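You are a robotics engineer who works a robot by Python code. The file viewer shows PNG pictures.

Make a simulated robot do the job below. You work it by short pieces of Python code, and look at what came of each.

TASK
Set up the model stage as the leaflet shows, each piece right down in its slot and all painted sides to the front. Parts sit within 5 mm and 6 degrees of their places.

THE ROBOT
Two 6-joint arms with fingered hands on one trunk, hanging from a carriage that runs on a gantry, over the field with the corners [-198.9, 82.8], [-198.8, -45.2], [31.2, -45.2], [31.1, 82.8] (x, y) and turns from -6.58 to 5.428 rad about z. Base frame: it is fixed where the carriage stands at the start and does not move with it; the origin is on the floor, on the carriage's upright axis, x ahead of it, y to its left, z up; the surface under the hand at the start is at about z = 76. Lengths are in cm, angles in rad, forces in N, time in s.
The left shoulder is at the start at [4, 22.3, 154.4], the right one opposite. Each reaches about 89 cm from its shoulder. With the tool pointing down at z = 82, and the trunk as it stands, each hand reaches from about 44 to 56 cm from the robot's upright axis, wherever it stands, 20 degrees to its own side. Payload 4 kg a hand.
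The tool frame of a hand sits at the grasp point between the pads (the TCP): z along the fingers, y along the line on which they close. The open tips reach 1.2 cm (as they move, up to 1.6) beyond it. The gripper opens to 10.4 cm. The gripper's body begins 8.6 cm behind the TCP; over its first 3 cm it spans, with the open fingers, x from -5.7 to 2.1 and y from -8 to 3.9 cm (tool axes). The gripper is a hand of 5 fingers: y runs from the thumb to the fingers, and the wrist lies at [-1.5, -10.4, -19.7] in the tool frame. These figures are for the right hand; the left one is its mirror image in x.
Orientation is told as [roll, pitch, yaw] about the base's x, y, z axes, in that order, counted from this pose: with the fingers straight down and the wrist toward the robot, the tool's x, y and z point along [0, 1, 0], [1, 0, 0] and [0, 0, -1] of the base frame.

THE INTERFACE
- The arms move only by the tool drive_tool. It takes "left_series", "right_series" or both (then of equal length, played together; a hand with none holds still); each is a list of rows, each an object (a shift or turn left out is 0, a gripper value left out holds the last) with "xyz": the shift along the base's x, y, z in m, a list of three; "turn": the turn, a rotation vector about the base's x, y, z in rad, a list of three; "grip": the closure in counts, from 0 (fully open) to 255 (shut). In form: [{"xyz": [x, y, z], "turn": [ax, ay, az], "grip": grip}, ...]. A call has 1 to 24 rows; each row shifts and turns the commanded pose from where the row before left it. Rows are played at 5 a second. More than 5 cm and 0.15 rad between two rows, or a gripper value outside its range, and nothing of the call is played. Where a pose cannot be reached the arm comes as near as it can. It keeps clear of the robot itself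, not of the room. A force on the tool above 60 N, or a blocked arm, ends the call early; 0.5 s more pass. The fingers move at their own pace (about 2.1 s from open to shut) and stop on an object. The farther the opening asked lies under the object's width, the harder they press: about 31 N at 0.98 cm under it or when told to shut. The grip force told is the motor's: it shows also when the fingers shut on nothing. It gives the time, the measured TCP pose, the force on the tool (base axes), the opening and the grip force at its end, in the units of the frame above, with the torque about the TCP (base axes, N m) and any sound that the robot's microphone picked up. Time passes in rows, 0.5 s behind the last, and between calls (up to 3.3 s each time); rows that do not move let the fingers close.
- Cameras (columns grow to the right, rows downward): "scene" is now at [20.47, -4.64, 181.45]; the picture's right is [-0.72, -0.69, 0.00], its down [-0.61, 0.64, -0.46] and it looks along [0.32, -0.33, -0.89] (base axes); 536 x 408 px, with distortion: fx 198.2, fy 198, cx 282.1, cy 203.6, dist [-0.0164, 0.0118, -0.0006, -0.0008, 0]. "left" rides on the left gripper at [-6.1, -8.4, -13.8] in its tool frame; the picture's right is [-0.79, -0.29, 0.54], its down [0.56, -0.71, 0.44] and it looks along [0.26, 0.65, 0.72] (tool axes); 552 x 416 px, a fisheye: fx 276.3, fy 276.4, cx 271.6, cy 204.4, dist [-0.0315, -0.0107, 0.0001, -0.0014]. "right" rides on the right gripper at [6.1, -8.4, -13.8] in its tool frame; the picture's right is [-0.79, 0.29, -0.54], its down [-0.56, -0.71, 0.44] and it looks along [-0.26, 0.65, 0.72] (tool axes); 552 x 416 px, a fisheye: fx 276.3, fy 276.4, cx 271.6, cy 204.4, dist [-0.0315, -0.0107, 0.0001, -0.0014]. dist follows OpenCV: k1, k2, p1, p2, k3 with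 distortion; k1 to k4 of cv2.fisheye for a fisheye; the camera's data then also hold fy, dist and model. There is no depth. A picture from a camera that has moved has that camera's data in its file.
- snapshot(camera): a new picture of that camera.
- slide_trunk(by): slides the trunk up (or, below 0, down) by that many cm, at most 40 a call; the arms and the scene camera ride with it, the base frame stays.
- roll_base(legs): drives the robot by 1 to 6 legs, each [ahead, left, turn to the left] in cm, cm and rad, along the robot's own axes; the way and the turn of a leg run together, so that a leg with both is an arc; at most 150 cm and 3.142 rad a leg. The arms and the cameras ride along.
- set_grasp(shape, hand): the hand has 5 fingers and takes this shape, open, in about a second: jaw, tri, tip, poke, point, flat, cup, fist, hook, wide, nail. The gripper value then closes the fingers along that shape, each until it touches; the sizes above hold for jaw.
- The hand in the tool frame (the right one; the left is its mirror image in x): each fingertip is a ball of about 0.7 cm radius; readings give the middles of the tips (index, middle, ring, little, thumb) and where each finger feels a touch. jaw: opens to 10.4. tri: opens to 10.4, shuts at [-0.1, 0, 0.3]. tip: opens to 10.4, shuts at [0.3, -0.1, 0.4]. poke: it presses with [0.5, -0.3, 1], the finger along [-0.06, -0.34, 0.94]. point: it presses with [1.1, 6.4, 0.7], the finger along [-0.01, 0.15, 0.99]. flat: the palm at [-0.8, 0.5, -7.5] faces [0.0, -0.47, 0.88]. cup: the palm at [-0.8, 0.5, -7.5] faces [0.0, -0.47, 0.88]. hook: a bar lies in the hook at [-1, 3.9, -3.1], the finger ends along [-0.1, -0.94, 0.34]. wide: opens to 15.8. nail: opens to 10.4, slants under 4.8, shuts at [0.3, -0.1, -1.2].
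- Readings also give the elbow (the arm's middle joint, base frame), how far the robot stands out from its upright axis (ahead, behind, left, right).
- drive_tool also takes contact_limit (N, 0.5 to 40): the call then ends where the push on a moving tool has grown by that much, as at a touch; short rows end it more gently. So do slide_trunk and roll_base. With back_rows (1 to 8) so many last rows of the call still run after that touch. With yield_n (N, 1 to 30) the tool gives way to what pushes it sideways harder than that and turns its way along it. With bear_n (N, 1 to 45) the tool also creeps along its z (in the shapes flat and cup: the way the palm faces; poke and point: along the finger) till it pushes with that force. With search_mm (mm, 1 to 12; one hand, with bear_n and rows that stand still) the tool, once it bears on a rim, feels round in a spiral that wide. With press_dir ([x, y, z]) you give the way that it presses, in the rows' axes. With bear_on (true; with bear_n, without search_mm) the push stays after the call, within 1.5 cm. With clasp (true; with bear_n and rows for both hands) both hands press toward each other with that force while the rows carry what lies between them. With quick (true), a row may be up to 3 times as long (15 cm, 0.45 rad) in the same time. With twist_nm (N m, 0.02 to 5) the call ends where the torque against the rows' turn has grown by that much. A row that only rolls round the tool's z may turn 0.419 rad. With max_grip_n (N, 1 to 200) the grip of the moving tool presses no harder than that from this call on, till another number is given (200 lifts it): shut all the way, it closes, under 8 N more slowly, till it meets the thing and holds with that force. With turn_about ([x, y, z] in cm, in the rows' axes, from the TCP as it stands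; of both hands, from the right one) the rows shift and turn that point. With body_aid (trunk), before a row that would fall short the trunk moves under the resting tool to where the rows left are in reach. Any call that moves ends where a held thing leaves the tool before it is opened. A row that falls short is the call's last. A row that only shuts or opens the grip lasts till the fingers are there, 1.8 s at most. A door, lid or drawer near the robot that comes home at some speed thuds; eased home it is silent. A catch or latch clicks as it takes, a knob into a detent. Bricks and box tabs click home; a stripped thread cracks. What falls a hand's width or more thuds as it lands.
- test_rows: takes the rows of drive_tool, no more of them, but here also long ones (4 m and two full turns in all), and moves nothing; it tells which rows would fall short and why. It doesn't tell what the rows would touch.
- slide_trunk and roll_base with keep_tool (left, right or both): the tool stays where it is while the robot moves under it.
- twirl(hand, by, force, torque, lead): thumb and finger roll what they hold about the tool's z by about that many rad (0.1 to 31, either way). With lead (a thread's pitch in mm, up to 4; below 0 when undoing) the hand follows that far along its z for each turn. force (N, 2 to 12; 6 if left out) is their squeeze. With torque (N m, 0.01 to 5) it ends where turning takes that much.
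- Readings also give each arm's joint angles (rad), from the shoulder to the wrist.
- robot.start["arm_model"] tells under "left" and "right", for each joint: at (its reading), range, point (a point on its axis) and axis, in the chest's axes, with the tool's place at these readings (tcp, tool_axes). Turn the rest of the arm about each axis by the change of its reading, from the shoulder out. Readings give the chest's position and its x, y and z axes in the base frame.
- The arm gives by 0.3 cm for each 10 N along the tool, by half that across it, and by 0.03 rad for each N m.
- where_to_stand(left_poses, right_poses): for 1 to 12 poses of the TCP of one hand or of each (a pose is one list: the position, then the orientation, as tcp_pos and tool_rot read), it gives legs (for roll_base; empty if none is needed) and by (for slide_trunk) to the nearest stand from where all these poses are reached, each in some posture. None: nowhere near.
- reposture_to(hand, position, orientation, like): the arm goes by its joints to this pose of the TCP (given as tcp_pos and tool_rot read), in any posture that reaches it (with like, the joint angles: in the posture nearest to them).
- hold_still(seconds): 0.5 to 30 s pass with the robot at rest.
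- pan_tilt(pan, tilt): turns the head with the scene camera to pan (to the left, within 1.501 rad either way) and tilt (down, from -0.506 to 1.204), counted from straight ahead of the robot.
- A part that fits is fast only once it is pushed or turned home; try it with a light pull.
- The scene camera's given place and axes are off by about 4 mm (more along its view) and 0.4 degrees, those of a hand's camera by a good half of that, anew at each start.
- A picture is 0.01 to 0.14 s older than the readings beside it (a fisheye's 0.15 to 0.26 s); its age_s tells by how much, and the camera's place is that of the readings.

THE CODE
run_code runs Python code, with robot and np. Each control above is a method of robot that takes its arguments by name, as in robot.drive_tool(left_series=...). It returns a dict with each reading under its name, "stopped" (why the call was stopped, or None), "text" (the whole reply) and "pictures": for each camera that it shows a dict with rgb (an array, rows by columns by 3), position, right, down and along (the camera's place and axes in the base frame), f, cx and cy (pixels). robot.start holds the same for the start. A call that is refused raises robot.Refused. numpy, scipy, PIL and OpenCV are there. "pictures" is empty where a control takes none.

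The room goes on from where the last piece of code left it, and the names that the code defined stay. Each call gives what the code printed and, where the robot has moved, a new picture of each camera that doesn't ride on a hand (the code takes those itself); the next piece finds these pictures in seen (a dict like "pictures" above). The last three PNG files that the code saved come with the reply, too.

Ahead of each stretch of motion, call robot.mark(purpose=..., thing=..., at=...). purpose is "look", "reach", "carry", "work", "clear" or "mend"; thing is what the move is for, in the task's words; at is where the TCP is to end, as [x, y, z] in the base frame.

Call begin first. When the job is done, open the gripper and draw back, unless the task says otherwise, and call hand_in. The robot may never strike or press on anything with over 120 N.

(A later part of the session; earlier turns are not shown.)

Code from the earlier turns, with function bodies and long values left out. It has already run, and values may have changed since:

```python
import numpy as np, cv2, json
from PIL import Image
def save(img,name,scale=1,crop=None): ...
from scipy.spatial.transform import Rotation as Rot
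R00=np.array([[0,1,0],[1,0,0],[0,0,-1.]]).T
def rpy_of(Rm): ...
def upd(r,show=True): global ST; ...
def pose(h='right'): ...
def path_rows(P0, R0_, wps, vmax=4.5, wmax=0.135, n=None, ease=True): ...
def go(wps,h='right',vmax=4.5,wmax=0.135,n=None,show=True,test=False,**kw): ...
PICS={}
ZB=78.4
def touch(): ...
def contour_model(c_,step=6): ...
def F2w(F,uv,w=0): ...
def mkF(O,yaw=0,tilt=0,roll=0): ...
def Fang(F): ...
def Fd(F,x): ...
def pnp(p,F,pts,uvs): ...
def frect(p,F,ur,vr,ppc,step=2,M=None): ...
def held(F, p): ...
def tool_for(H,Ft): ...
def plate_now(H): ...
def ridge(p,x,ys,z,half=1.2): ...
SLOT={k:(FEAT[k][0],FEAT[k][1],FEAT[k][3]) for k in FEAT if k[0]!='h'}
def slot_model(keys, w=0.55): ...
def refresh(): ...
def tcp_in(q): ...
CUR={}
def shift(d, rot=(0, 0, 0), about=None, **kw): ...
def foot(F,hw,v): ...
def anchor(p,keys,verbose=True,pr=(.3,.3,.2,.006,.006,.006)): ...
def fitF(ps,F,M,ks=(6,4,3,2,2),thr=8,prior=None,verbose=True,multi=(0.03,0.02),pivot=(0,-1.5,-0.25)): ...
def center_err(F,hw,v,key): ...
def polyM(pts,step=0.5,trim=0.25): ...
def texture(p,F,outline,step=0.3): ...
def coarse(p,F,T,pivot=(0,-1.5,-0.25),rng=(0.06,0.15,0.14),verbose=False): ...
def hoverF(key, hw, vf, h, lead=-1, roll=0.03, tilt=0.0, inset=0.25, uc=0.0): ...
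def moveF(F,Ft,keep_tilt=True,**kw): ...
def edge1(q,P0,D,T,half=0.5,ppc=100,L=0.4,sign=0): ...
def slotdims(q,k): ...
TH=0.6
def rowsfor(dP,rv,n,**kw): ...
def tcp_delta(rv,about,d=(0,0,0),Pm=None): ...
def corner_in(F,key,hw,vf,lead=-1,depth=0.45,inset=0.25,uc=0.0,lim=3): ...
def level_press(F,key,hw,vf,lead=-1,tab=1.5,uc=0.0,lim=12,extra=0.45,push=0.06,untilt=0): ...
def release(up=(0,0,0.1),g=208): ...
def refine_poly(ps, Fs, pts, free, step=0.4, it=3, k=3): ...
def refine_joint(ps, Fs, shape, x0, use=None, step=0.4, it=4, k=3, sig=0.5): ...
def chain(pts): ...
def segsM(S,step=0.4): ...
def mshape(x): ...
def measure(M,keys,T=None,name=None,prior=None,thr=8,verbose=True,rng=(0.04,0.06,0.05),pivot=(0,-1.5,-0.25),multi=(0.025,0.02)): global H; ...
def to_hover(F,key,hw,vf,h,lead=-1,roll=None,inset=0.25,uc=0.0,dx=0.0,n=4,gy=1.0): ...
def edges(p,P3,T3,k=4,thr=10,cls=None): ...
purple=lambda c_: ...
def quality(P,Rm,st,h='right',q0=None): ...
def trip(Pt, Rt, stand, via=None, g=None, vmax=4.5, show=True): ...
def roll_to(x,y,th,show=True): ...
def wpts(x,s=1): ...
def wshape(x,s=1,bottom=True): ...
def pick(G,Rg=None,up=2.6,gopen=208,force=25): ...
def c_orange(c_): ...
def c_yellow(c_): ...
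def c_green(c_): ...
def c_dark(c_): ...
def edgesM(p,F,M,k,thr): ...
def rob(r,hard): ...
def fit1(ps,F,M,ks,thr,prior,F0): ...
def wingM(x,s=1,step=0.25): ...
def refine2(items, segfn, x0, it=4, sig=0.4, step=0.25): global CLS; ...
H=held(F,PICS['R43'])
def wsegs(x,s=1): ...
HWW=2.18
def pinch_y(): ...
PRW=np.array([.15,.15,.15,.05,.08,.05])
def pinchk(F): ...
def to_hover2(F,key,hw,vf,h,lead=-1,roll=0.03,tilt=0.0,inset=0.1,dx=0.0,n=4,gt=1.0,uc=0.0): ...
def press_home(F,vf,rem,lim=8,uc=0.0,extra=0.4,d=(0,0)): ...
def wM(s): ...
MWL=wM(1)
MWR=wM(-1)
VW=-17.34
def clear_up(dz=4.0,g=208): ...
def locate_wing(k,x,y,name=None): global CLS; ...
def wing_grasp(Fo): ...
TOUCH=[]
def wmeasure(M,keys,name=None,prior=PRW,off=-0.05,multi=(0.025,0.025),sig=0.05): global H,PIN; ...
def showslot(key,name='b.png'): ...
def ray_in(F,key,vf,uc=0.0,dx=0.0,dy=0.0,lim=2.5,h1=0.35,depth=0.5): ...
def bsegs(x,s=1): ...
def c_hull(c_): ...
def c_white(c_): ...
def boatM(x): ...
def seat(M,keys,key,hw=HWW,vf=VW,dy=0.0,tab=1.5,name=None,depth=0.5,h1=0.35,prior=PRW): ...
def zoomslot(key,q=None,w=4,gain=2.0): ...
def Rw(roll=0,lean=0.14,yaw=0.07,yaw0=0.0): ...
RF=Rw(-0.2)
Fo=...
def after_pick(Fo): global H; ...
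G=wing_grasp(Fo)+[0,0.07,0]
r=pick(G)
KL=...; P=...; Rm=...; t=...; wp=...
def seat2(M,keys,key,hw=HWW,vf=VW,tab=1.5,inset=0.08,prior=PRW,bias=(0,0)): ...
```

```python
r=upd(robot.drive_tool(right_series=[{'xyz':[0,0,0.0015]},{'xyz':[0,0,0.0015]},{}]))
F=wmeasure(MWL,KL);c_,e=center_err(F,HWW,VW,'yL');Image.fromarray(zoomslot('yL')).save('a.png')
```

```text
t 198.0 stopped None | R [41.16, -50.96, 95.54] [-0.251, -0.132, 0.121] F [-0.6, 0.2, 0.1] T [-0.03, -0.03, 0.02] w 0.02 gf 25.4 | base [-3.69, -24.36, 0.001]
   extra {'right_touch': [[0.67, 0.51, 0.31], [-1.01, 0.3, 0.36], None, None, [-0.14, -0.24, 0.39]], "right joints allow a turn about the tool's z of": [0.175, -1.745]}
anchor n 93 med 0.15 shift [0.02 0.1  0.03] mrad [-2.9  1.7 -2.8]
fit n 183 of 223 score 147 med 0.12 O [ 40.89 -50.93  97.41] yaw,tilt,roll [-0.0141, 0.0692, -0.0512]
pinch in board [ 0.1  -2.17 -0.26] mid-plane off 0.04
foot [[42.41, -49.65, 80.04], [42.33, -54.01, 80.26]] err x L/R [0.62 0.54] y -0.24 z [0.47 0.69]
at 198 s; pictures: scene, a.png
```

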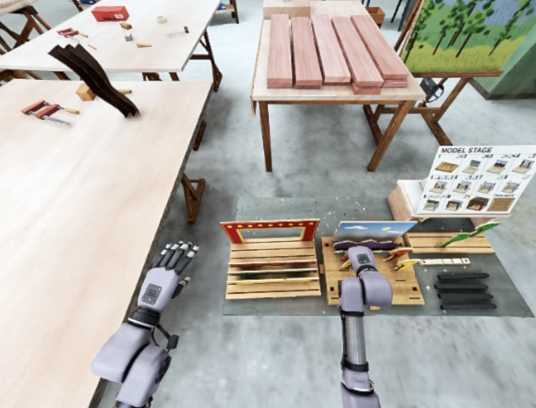

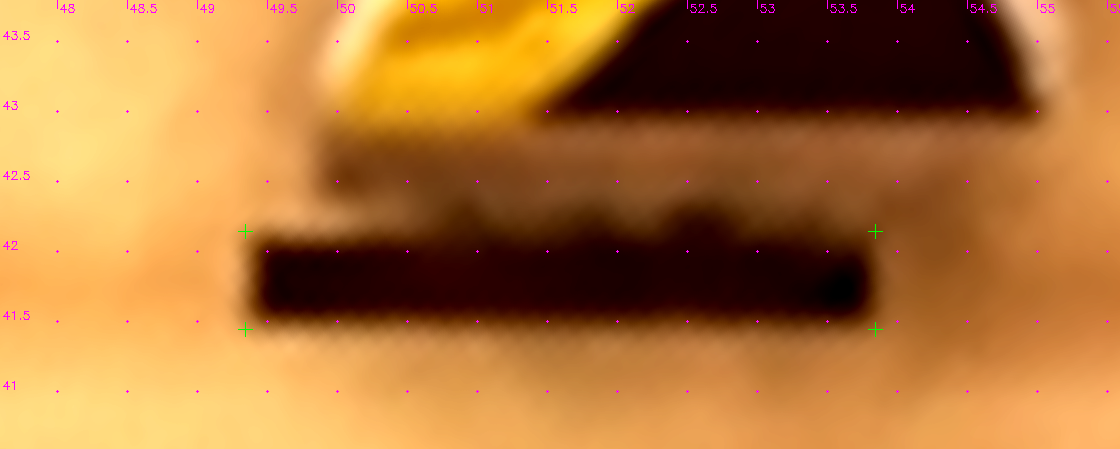

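```python
to_hover2(F,'yL',HWW,VW,0.38,roll=0.03,tilt=0.005,inset=0.06,dx=-0.02)
F=wmeasure(MWL,KL);c_,e=center_err(F,HWW,VW,'yL');Image.fromarray(zoomslot('yL')).save('a.png')
```

```text
t 199.3 stopped None | R [41.61, -51.15, 95.54] [-0.224, -0.071, 0.134] F [-0.4, 0.5, -1.1] T [0.03, 0.05, 0.0] w 0.02 gf 25.1 | base [-3.69, -24.36, 0.001]
   extra {'right_touch': [[0.61, 0.44, 0.27], [-0.98, 0.3, 0.25], None, None, [-0.11, -0.22, 0.39]], "right joints allow a turn about the tool's z of": [0.175, -1.745]}
anchor n 96 med 0.12 shift [-0.05  0.04  0.04] mrad [-0.7 -2.9 -4.3]
fit n 181 of 223 score 150 med 0.1 O [ 41.4  -51.17  97.42] yaw,tilt,roll [-0.0019, 0.0095, -0.0318]
pinch in board [ 0.13 -2.09 -0.26] mid-plane off 0.04
foot [[41.86, -49.53, 80.01], [41.86, -53.89, 80.15]] err x L/R [0.07 0.07] y -0.12 z [0.45 0.59]
at 199 s; pictures: scene, a.png
```

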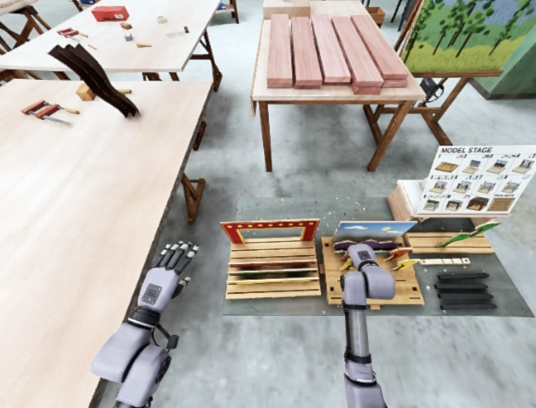

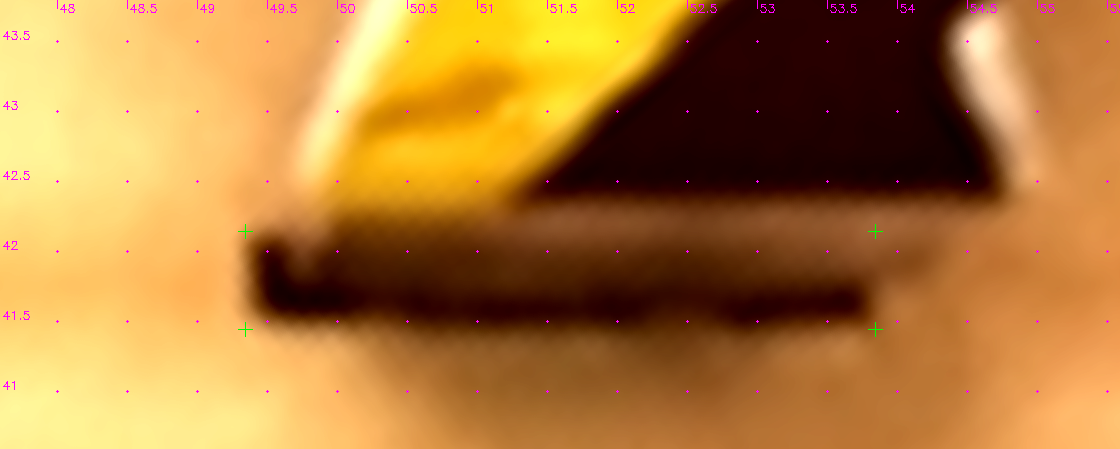

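```python
rows=[{'xyz':[-0.0007,0.0005,-0.0005]},{'xyz':[-0.0007,0.0005,-0.0005]},{'xyz':[0,0,-0.001]}]+[{'xyz':[0,0.0001,-0.0014]}]*5
r=upd(robot.drive_tool(right_series=rows,contact_limit=3.5))
F=wmeasure(MWL,KL);c_,e=center_err(F,HWW,VW,'yL');Image.fromarray(zoomslot('yL')).save('a.png')
if c_[2]<ZB-0.12:
    press_home(F,VW,1.5-(ZB-c_[2]),d=(0,0.0))
    F=wmeasure(MWL,KL);c_,e=center_err(F,HWW,VW,'yL');showslot('yL')
```

```text
t 201.4 stopped None | R [41.56, -51.01, 94.7] [-0.224, -0.071, 0.134] F [1.5, 0.0, 0.1] T [0.0, 0.01, -0.01] w 0.02 gf 24.6 | base [-3.69, -24.36, 0.001]
   extra {'right_touch': [[0.77, 0.43, 0.35], [-1.04, 0.28, 0.34], None, None, [-0.13, -0.18, 0.36]], "right joints allow a turn about the tool's z of": [0.175, -1.745]}
anchor n 97 med 0.13 shift [0.03 0.11 0.2 ] mrad [-4.   0.7 -1.1]
fit n 175 of 223 score 148 med 0.1 O [ 41.28 -51.12  96.42] yaw,tilt,roll [-0.0046, 0.0103, -0.0285]
pinch in board [-0.02 -1.81 -0.41] mid-plane off -0.11
foot [[41.77, -49.43, 79.02], [41.75, -53.78, 79.14]] err x L/R [-0.02 -0.04] y -0.01 z [-0.55 -0.42]
t 204.0 stopped stopped in row 9 (right hand): the force on the tool changed by as much as was asked; the commanded pose now lies on the row's line, as far along as the tool got | R [41.78, -51.43, 93.69] [-0.191, -0.076, 0.131] F [0.1, 0.8, 1.6] T [-0.02, 0.03, 0.0] w 0.02 gf 24.7 | base [-3.69, -24.36, 0.001]
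   extra {'right_touch': [[0.71, 0.56, 0.32], [-1.02, 0.22, 0.27], None, None, [-0.05, -0.19, 0.43]], "right joints allow a turn about the tool's z of": [0.349, -1.92], 'stopped in row 9 (right hand)': "the force on the tool changed by as much as was asked; the commanded pose now lies on the row's line, as far along as the tool got"}
anchor n 90 med 0.15 shift [-0.02  0.07 -0.04] mrad [-0.2  1.5 -0.7]
fit n 176 of 223 score 142 med 0.1 O [ 41.59 -51.6   95.45] yaw,tilt,roll [-0.0078, -0.0035, -0.001]
pinch in board [-0.08 -2.14 -0.29] mid-plane off 0.01
foot [[41.84, -49.43, 78.1], [41.81, -53.79, 78.1]] err x L/R [0.05 0.02] y -0.02 z [-1.47 -1.47]
at 204 s; pictures: scene, a.png, b.png
```

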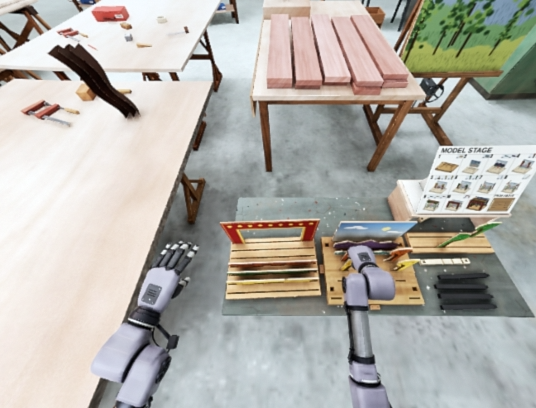

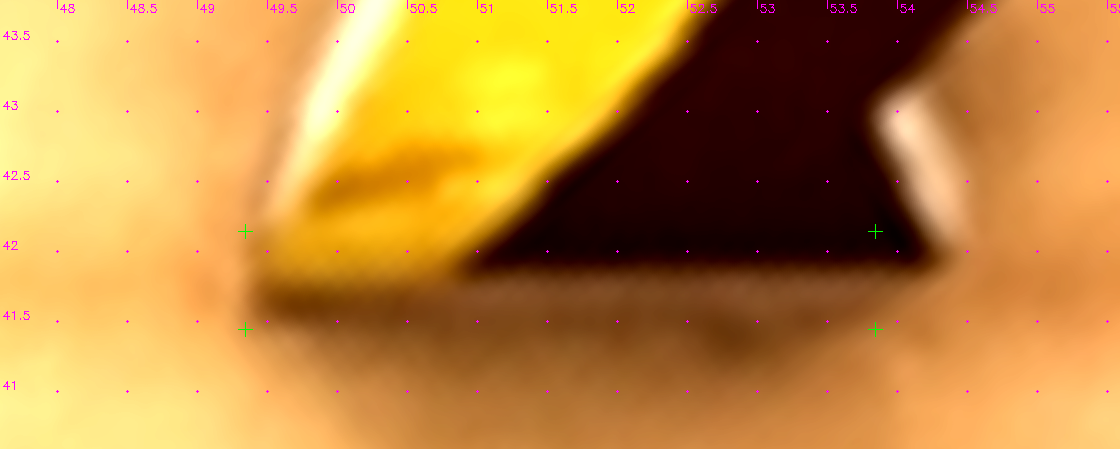

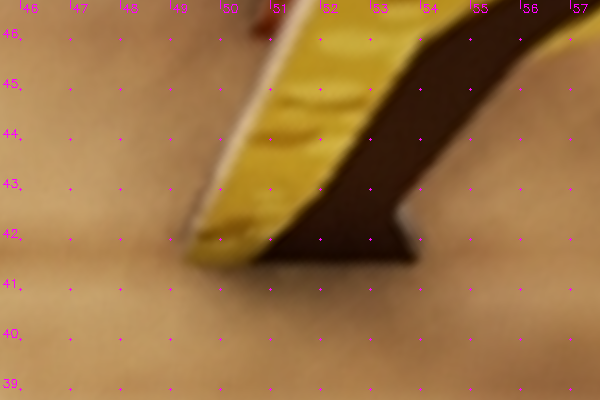

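```python
robot.mark(purpose='clear',thing='left yellow tree',at=[41.8,-51.5,98])
clear_up(4.4)
robot.mark(purpose='reach',thing='left green tree',at=[53.3,-100.5,92.9])
P,Rm=pose();RW=Rw(0,0.13)
trip([52.9,-100.5,98.7],RW,(2,-44.5,0),via=[(P+[0.5,-4,1.5],)],g=208)
Fo=locate_wing('gL',53.1,-100.5,'R58');save(PICS['R58']['rgb'],'a.png',2)
```

```text
t 208.3 stopped None | R [46.87, -79.58, 98.57] [-0.001, -0.131, 0.074] F [0.5, 0.3, -0.3] T [-0.01, 0.0, -0.02] w 1.88 gf 0.1 | base [-3.69, -24.36, 0.001]
   extra {"right joints allow a turn about the tool's z of": [2.793, -1.222]}
t 210.2 stopped None | R [53.05, -100.04, 98.77] [-0.003, -0.131, 0.073] F [0.3, -0.1, 0.0] T [0.02, 0.03, -0.05] w 1.88 gf 0.1 | base [2.19, -44.51, 0.003]
fit n 177 of 200 score 138 med 0.1 O [  53.06 -100.63   94.44] yaw,tilt,roll [0.0033, -0.0158, 0.0]
at 210 s; pictures: scene, a.png
```

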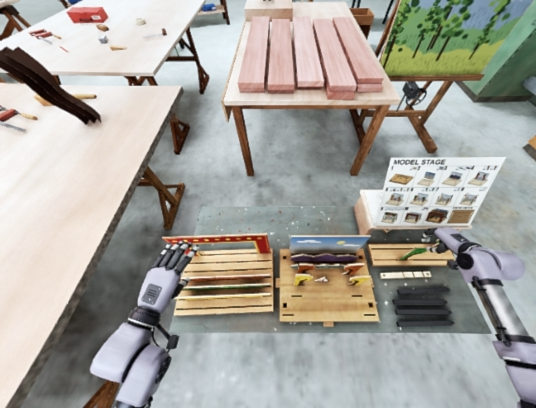

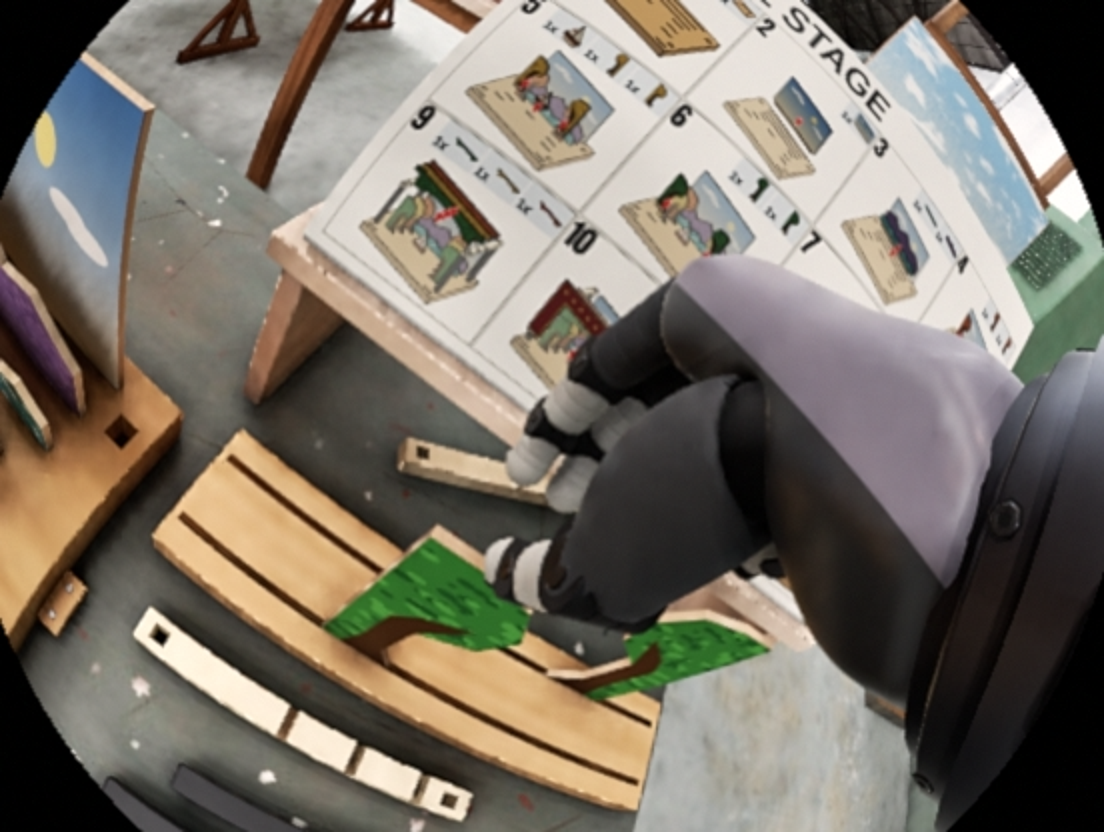

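```python
r=pick(wing_grasp(Fo))
if not r['stopped']:
    after_pick(Fo)
    robot.mark(purpose='carry',thing='left green tree',at=[37.3,-50.2,93.9])
    P,Rm=pose()
    go([(P+[0,0,3],),(P+[-1.5,0.5,5.5],),(P+[-5.5,2,6.5],)],vmax=2.8)
    roll_to(-9,-25,0)
    F=wmeasure(MWL,None,prior=np.array([.2,.2,.2,.05,.08,.08]))
    P,Rm=tool_for(H,hoverF('gL',HWW,VW,0.6,roll=0.035,inset=0.08));print(P,rpy_of(Rm))
    wp=[([36.3,-60,98.3],Rm),(P+[-0.3,-1.5,1.2],Rm),(P,Rm)]
    t=robot.test_rows(right_series=path_rows(*pose(),wp,vmax=4))['text'];print(t)
    if 'fall short' not in t:
        go(wp,vmax=4)
        KL=['hBL','hFL','pL','gR']
        F=wmeasure(MWL,KL,'R59');c_,e=center_err(F,HWW,VW,'gL');Image.fromarray(zoomslot('gL')).save('b.png');save(CUR['p']['rgb'],'a.png',2)
```

```text
t 212.4 stopped None | R [53.21, -100.68, 92.87] [-0.001, -0.131, 0.073] F [0.4, 0.6, 0.2] T [0.0, 0.03, -0.01] w 1.88 gf 0.1 | base [2.21, -44.56, 0.003]
   extra {"right joints allow a turn about the tool's z of": [2.443, -0.698]}
t 214.1 stopped None | R [53.2, -100.68, 92.85] [-0.001, -0.129, 0.073] F [-1.0, 0.3, 0.5] T [0.0, 0.01, 0.06] w 0.02 gf 24.7 | base [2.21, -44.56, 0.003]
   extra {'left_mean force': [0.19, -0.03, 0.03], 'right_mean force': [-0.25, 0.02, 0.15], 'right_touch': [[0.6, 0.37, 0.34], [-1.01, 0.31, 0.42], None, None, [-0.03, -0.26, 0.37]], "right joints allow a turn about the tool's z of": [2.443, -0.698]}
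t 215.6 stopped None | R [47.59, -98.52, 99.38] [-0.003, -0.131, 0.073] F [0.2, -1.4, -0.6] T [0.02, -0.01, 0.0] w 0.02 gf 25.2 | base [2.21, -44.56, 0.003]
   extra {'right_touch': [[0.71, 0.42, 0.33], [-0.96, 0.26, 0.31], None, None, [0.03, -0.28, 0.36]], "right joints allow a turn about the tool's z of": [2.618, -2.094]}
t 217.6 stopped None | R [36.39, -79.2, 99.37] [-0.001, -0.13, 0.069] F [0.1, -0.4, 0.5] T [-0.01, -0.03, 0.03] w 0.02 gf 24.8 | base [-9.02, -25.34, -0.004]
   extra {'right_touch': [[0.6, 0.36, 0.36], [-1.01, 0.18, 0.39], None, None, [-0.02, -0.22, 0.29]]}
fit n 189 of 223 score 149 med 0.11 O [ 36.18 -79.09 100.93] yaw,tilt,roll [-0.0192, -0.0194, -0.0078]
pinch in board [ 0.2  -1.89 -0.33] mid-plane off -0.03
[ 37.24 -49.82  96.02] [-0.03 -0.15  0.09]
every row is in reach
right fingertips at the last pose, as now bent (base frame): [[38.0, -49.2, 95.8], [38.0, -50.8, 95.8], [36.0, -52.5, 102.5], [35.9, -54.1, 103.1], [36.6, -49.9, 95.7]]
t 220.3 stopped None | R [37.15, -49.79, 96.09] [-0.032, -0.15, 0.09] F [0.2, 0.3, -0.2] T [0.01, 0.0, -0.01] w 0.02 gf 25.0 | base [-9.05, -25.29, -0.004]
   extra {'right_touch': [[0.7, 0.43, 0.26], [-0.99, 0.15, 0.43], None, None, [0.03, -0.28, 0.41]], "right joints allow a turn about the tool's z of": [0.349, -1.92]}
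anchor n 76 med 0.13 shift [ 0.01  0.27 -0.  ] mrad [-4.  -1.5 -2. ]
fit n 186 of 223 score 156 med 0.09 O [ 36.89 -49.58  97.66] yaw,tilt,roll [-0.0068, 0.0031, -0.0296]
pinch in board [ 0.01 -1.91 -0.33] mid-plane off -0.03
foot [[37.26, -47.92, 80.26], [37.23, -52.28, 80.39]] err x L/R [-0.04 -0.07] y 0.1 z [0.7  0.83]
at 220 s; pictures: scene, b.png, a.png
```

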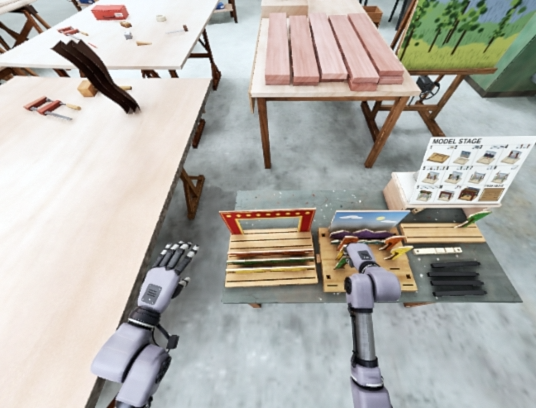

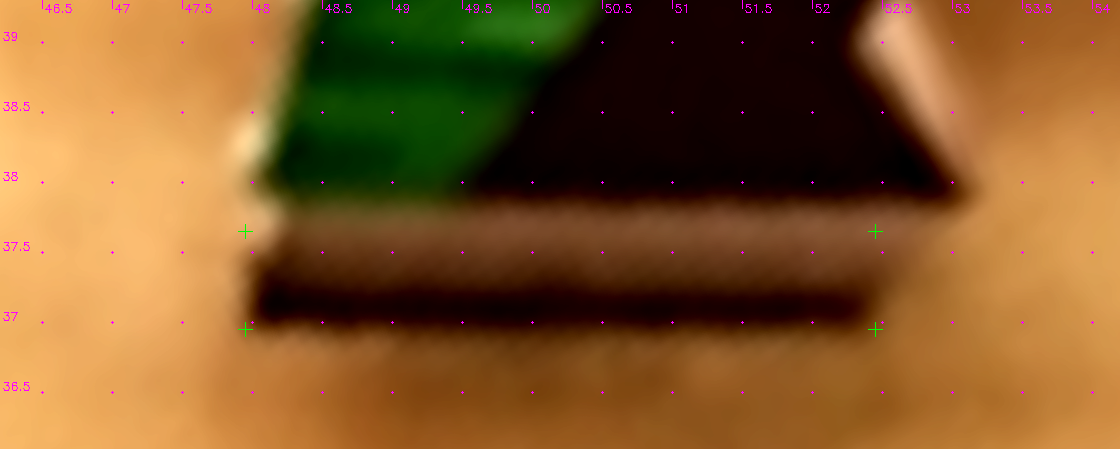

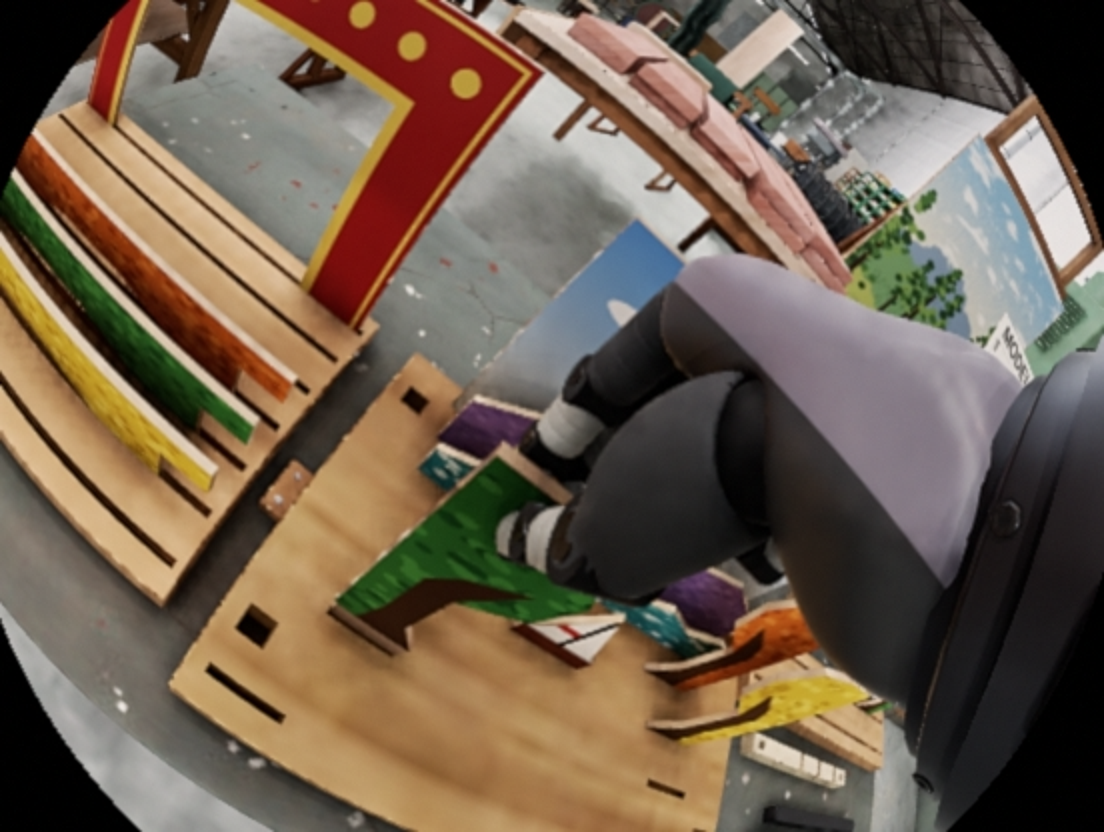

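```python
def seat3(M,keys,key,hw=HWW,vf=VW,tab=1.5,bias=(-0.045,-0.04),prior=PRW):
    F=CUR['F'];s_=SLOT[key];c_=F2w(F,(0,vf),-TH/2)[0];h=foot(F,hw,vf)[:,2].min()-ZB
    e=np.array([s_[0]+bias[0]-c_[0],s_[1]+bias[1]-c_[1]]);h1=min(h,0.38);rv=np.array([0,0,-Fang(F)[0]*0.7])
    rows=rowsfor(tcp_delta(rv,c_,[e[0],e[1],h1-h]),rv,2)+rowsfor([0,0.02,-(h1+0.5)],[0,0,0],6)
    upd(robot.drive_tool(right_series=rows,contact_limit=3))
    F=wmeasure(M,keys,prior=prior);c_,_=center_err(F,hw,vf,key)
    if c_[2]>ZB-0.12: Image.fromarray(zoomslot(key)).save('a.png');print('NOT IN');return False
    press_home(F,vf,tab-(ZB-c_[2]))
    F=wmeasure(M,keys,prior=prior);c_,_=center_err(F,hw,vf,key);showslot(key)
    return abs(c_[2]-(ZB-tab))<0.25
robot.mark(purpose='work',thing='left green tree into its slot',at=[37.3,-50.2,93.9])
print(seat3(MWL,KL,'gL'))
```

```text
t 222.3 stopped None | R [37.27, -49.92, 94.79] [-0.034, -0.147, 0.099] F [0.2, 0.1, -0.5] T [0.01, 0.01, 0.01] w 0.02 gf 24.6 | base [-9.05, -25.3, -0.004]
   extra {'right_touch': [[0.78, 0.37, 0.29], [-1.08, 0.18, 0.4], None, None, [0.02, -0.4, 0.39]], "right joints allow a turn about the tool's z of": [0.349, -1.92]}
anchor n 76 med 0.12 shift [-0.06  0.13  0.03] mrad [-4.3 -0.5 -0.1]
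fit n 185 of 223 score 149 med 0.1 O [ 36.87 -49.82  96.47] yaw,tilt,roll [-0.0119, 0.0072, -0.0218]
pinch in board [ 0.06 -1.99 -0.33] mid-plane off -0.03
foot [[37.32, -48.02, 79.09], [37.27, -52.38, 79.19]] err x L/R [ 0.02 -0.03] y 0.0 z [-0.48 -0.38]
t 224.3 stopped None | R [37.46, -50.34, 93.7] [-0.012, -0.151, 0.098] F [-0.6, 1.4, 5.7] T [-0.02, 0.04, -0.02] w 0.02 gf 24.9 | base [-9.05, -25.29, -0.004]
   extra {'right_touch': [[0.67, 0.35, 0.35], [-0.98, 0.22, 0.4], None, None, [-0.01, -0.3, 0.43]], "right joints allow a turn about the tool's z of": [0.524, -2.094]}
anchor n 76 med 0.09 shift [-0.03  0.18  0.02] mrad [-5.4  1.6 -1.7]
fit n 182 of 223 score 149 med 0.09 O [ 37.12 -50.16  95.41] yaw,tilt,roll [-0.0104, -0.0077, -0.0006]
pinch in board [ 0.16 -2.08 -0.37] mid-plane off -0.07
foot [[37.3, -47.98, 78.07], [37.26, -52.34, 78.08]] err x L/R [ 0.01 -0.04] y 0.04 z [-1.5  -1.49]
True
at 224 s; pictures: scene, b.png
```

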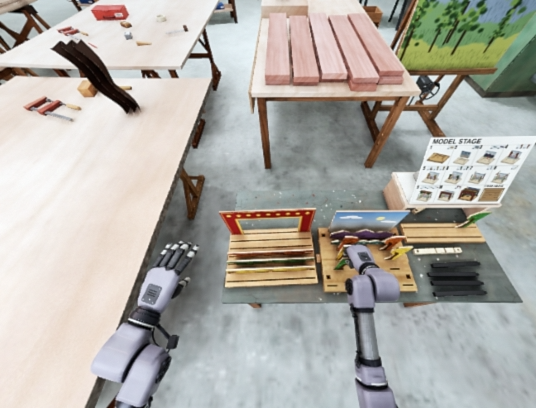

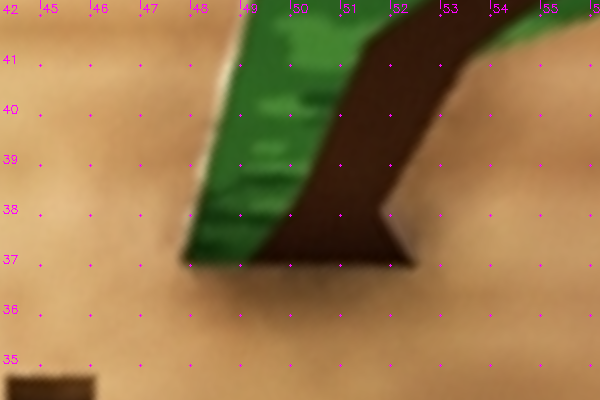

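```python
robot.mark(purpose='clear',thing='left green tree',at=[37.4,-50.3,98])
upd(robot.drive_tool(right_series=[{'xyz':[0,0,0.003]},{'grip':208},{},{}]+rowsfor([0,0,4.4],[0,0,0],2)),False)
P,Rm=pose();RF=Rw(-0.2,0.13)
wp=[(P+[0.5,-4,1.5],),([38,-78,99.5],RF),([35.3,-96.6,98.5],RF)]
t=robot.test_rows(right_series=path_rows(P,Rm,wp))['text'];print(t)
if 'fall short' not in t:
    robot.mark(purpose='reach',thing='right green tree',at=[58.6,-116,92.9])
    trip([58.3,-115.9,98.5],RF,(14,-44.6,0),via=wp[:2],g=208)
    Fo=locate_wing('gR',58.4,-116.1,'R60');save(PICS['R60']['rgb'],'a.png',2)
```

```text
every row is in reach
right fingertips at the last pose, as now bent (base frame): [[37.0, -95.8, 98.1], [37.1, -97.5, 98.4], [34.1, -98.2, 104.2], [33.8, -99.6, 105.2], [33.7, -96.8, 97.9]]
t 229.8 stopped None | R [35.22, -96.31, 98.51] [-0.195, -0.117, 0.089] F [0.9, 0.0, -0.4] T [0.01, -0.03, -0.03] w 1.89 gf 0.0 | base [-9.05, -25.29, -0.004]
   extra {"right joints allow a turn about the tool's z of": [0.0, -0.524]}
t 231.9 stopped None | R [58.2, -115.75, 98.43] [-0.195, -0.113, 0.09] F [-0.3, 0.2, 0.1] T [-0.01, -0.01, -0.03] w 1.89 gf 0.2 | base [13.97, -44.68, 0.001]
fit n 86 of 93 score 72 med 0.11 O [  57.8  -116.1    94.29] yaw,tilt,roll [0.0048, -0.0011, 0.0032]
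at 232 s; pictures: scene, a.png
```

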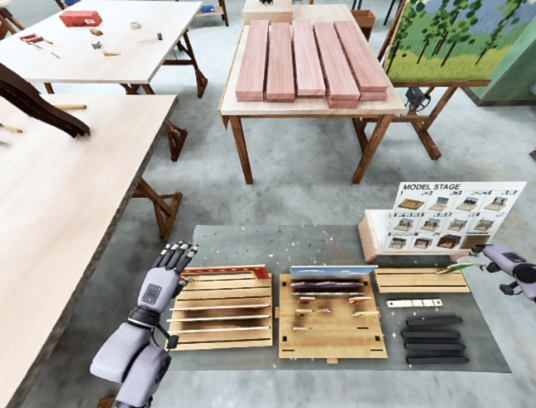

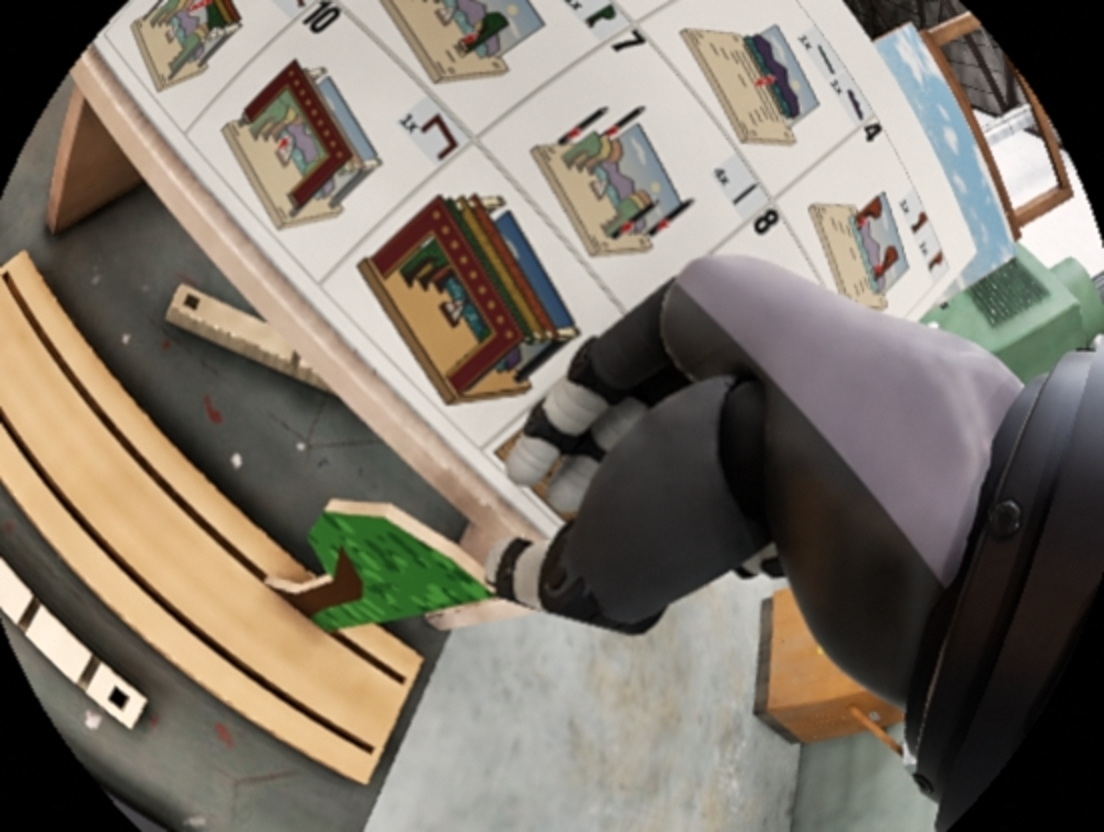

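```python
r=pick(wing_grasp(Fo)+[0.05,0.07,0])
if not r['stopped']:
    after_pick(Fo)
    robot.mark(purpose='carry',thing='right green tree',at=[37.3,-75.8,93.9])
    P,Rm=pose()
    go([(P+[0,0,3],),(P+[0,1.5,6.5],)],vmax=2.5)
    roll_to(-7,-44.5,0)
    F=wmeasure(MWR,None,'R61',prior=np.array([.2,.2,.2,.05,.08,.08]))
    P,Rm=tool_for(H,hoverF('gR',HWW,VW,0.6,roll=0.035,inset=0.08));print(P,rpy_of(Rm))
    wp=[([37,-86,98.3],Rm),(P+[-0.2,-1.5,1.2],Rm),(P,Rm)]
    t=robot.test_rows(right_series=path_rows(*pose(),wp,vmax=4))['text'];print(t)
    if 'fall short' not in t:
        go(wp,vmax=4)
        KR=['hFR','pR','hFL','pL','hBR']
        F=wmeasure(MWR,KR,'R62');c_,e=center_err(F,HWW,VW,'gR');Image.fromarray(zoomslot('gR')).save('b.png');save(CUR['p']['rgb'],'a.png',2)
```

```text
t 235.0 stopped None | R [58.22, -116.09, 92.67] [-0.195, -0.113, 0.09] F [-0.8, -0.4, 0.3] T [0.04, -0.03, 0.04] w 1.89 gf 0.0 | base [14.01, -44.71, 0.001]
   extra {"right joints allow a turn about the tool's z of": [0.175, -0.349]}
t 236.7 stopped None | R [58.23, -116.09, 92.68] [-0.195, -0.113, 0.09] F [-0.4, 0.0, -0.6] T [-0.01, -0.01, 0.0] w 0.03 gf 24.9 | base [14.01, -44.71, 0.001]
   extra {'left_mean force': [0.08, 0.17, -0.04], 'right_mean force': [-0.17, -0.01, 0.05], 'right_touch': [[0.58, 0.29, 0.42], [-0.95, 0.24, 0.26], None, None, [0.03, -0.36, 0.29]], "right joints allow a turn about the tool's z of": [0.175, -0.349]}
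t 237.9 stopped None | R [58.16, -114.58, 99.25] [-0.197, -0.113, 0.09] F [0.8, 0.3, -0.4] T [0.0, 0.0, 0.0] w 0.02 gf 25.1 | base [14.01, -44.71, 0.001]
   extra {'right_touch': [[0.6, 0.28, 0.39], [-0.97, 0.22, 0.33], None, None, [0.02, -0.29, 0.28]], "right joints allow a turn about the tool's z of": [0.0, -0.698]}
t 239.8 stopped None | R [37.15, -114.44, 99.19] [-0.195, -0.113, 0.09] F [0.5, -0.5, 0.3] T [0.0, -0.04, -0.02] w 0.02 gf 24.8 | base [-6.97, -44.63, 0.002]
   extra {'right_touch': [[0.55, 0.29, 0.35], [-0.97, 0.2, 0.28], None, None, [0.04, -0.35, 0.27]]}
fit n 180 of 223 score 136 med 0.15 O [  36.82 -114.73  100.92] yaw,tilt,roll [-0.0059, 0.0016, 0.0243]
pinch in board [-0.1  -2.01 -0.32] mid-plane off -0.02
[ 37.31 -75.12  95.83] [-0.25 -0.11  0.1 ]
every row is in reach
right fingertips at the last pose, as now bent (base frame): [[38.2, -74.5, 95.4], [38.2, -76.1, 95.8], [36.3, -76.2, 102.7], [36.1, -77.6, 103.6], [36.7, -75.2, 95.6]]
t 243.1 stopped None | R [37.56, -75.1, 95.89] [-0.256, -0.108, 0.11] F [0.4, 0.1, -0.3] T [-0.03, -0.01, -0.01] w 0.02 gf 24.3 | base [-7.52, -44.55, 0.002]
   extra {'right_touch': [[0.6, 0.29, 0.41], [-1.0, 0.2, 0.23], None, None, [0.01, -0.21, 0.28]], "right joints allow a turn about the tool's z of": [0.698, -1.745]}
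anchor n 42 med 0.11 shift [-0.34  0.06  0.2 ] mrad [-1.4 -7.8 -4.6]
fit n 180 of 223 score 140 med 0.11 O [ 36.93 -75.36  97.8 ] yaw,tilt,roll [-0.0041, 0.0128, -0.0313]
pinch in board [-0.16 -1.88 -0.38] mid-plane off -0.08
foot [[37.46, -73.73, 80.41], [37.44, -78.09, 80.55]] err x L/R [0.18 0.16] y -0.08 z [0.84 0.98]
at 243 s; pictures: scene, b.png, a.png
```

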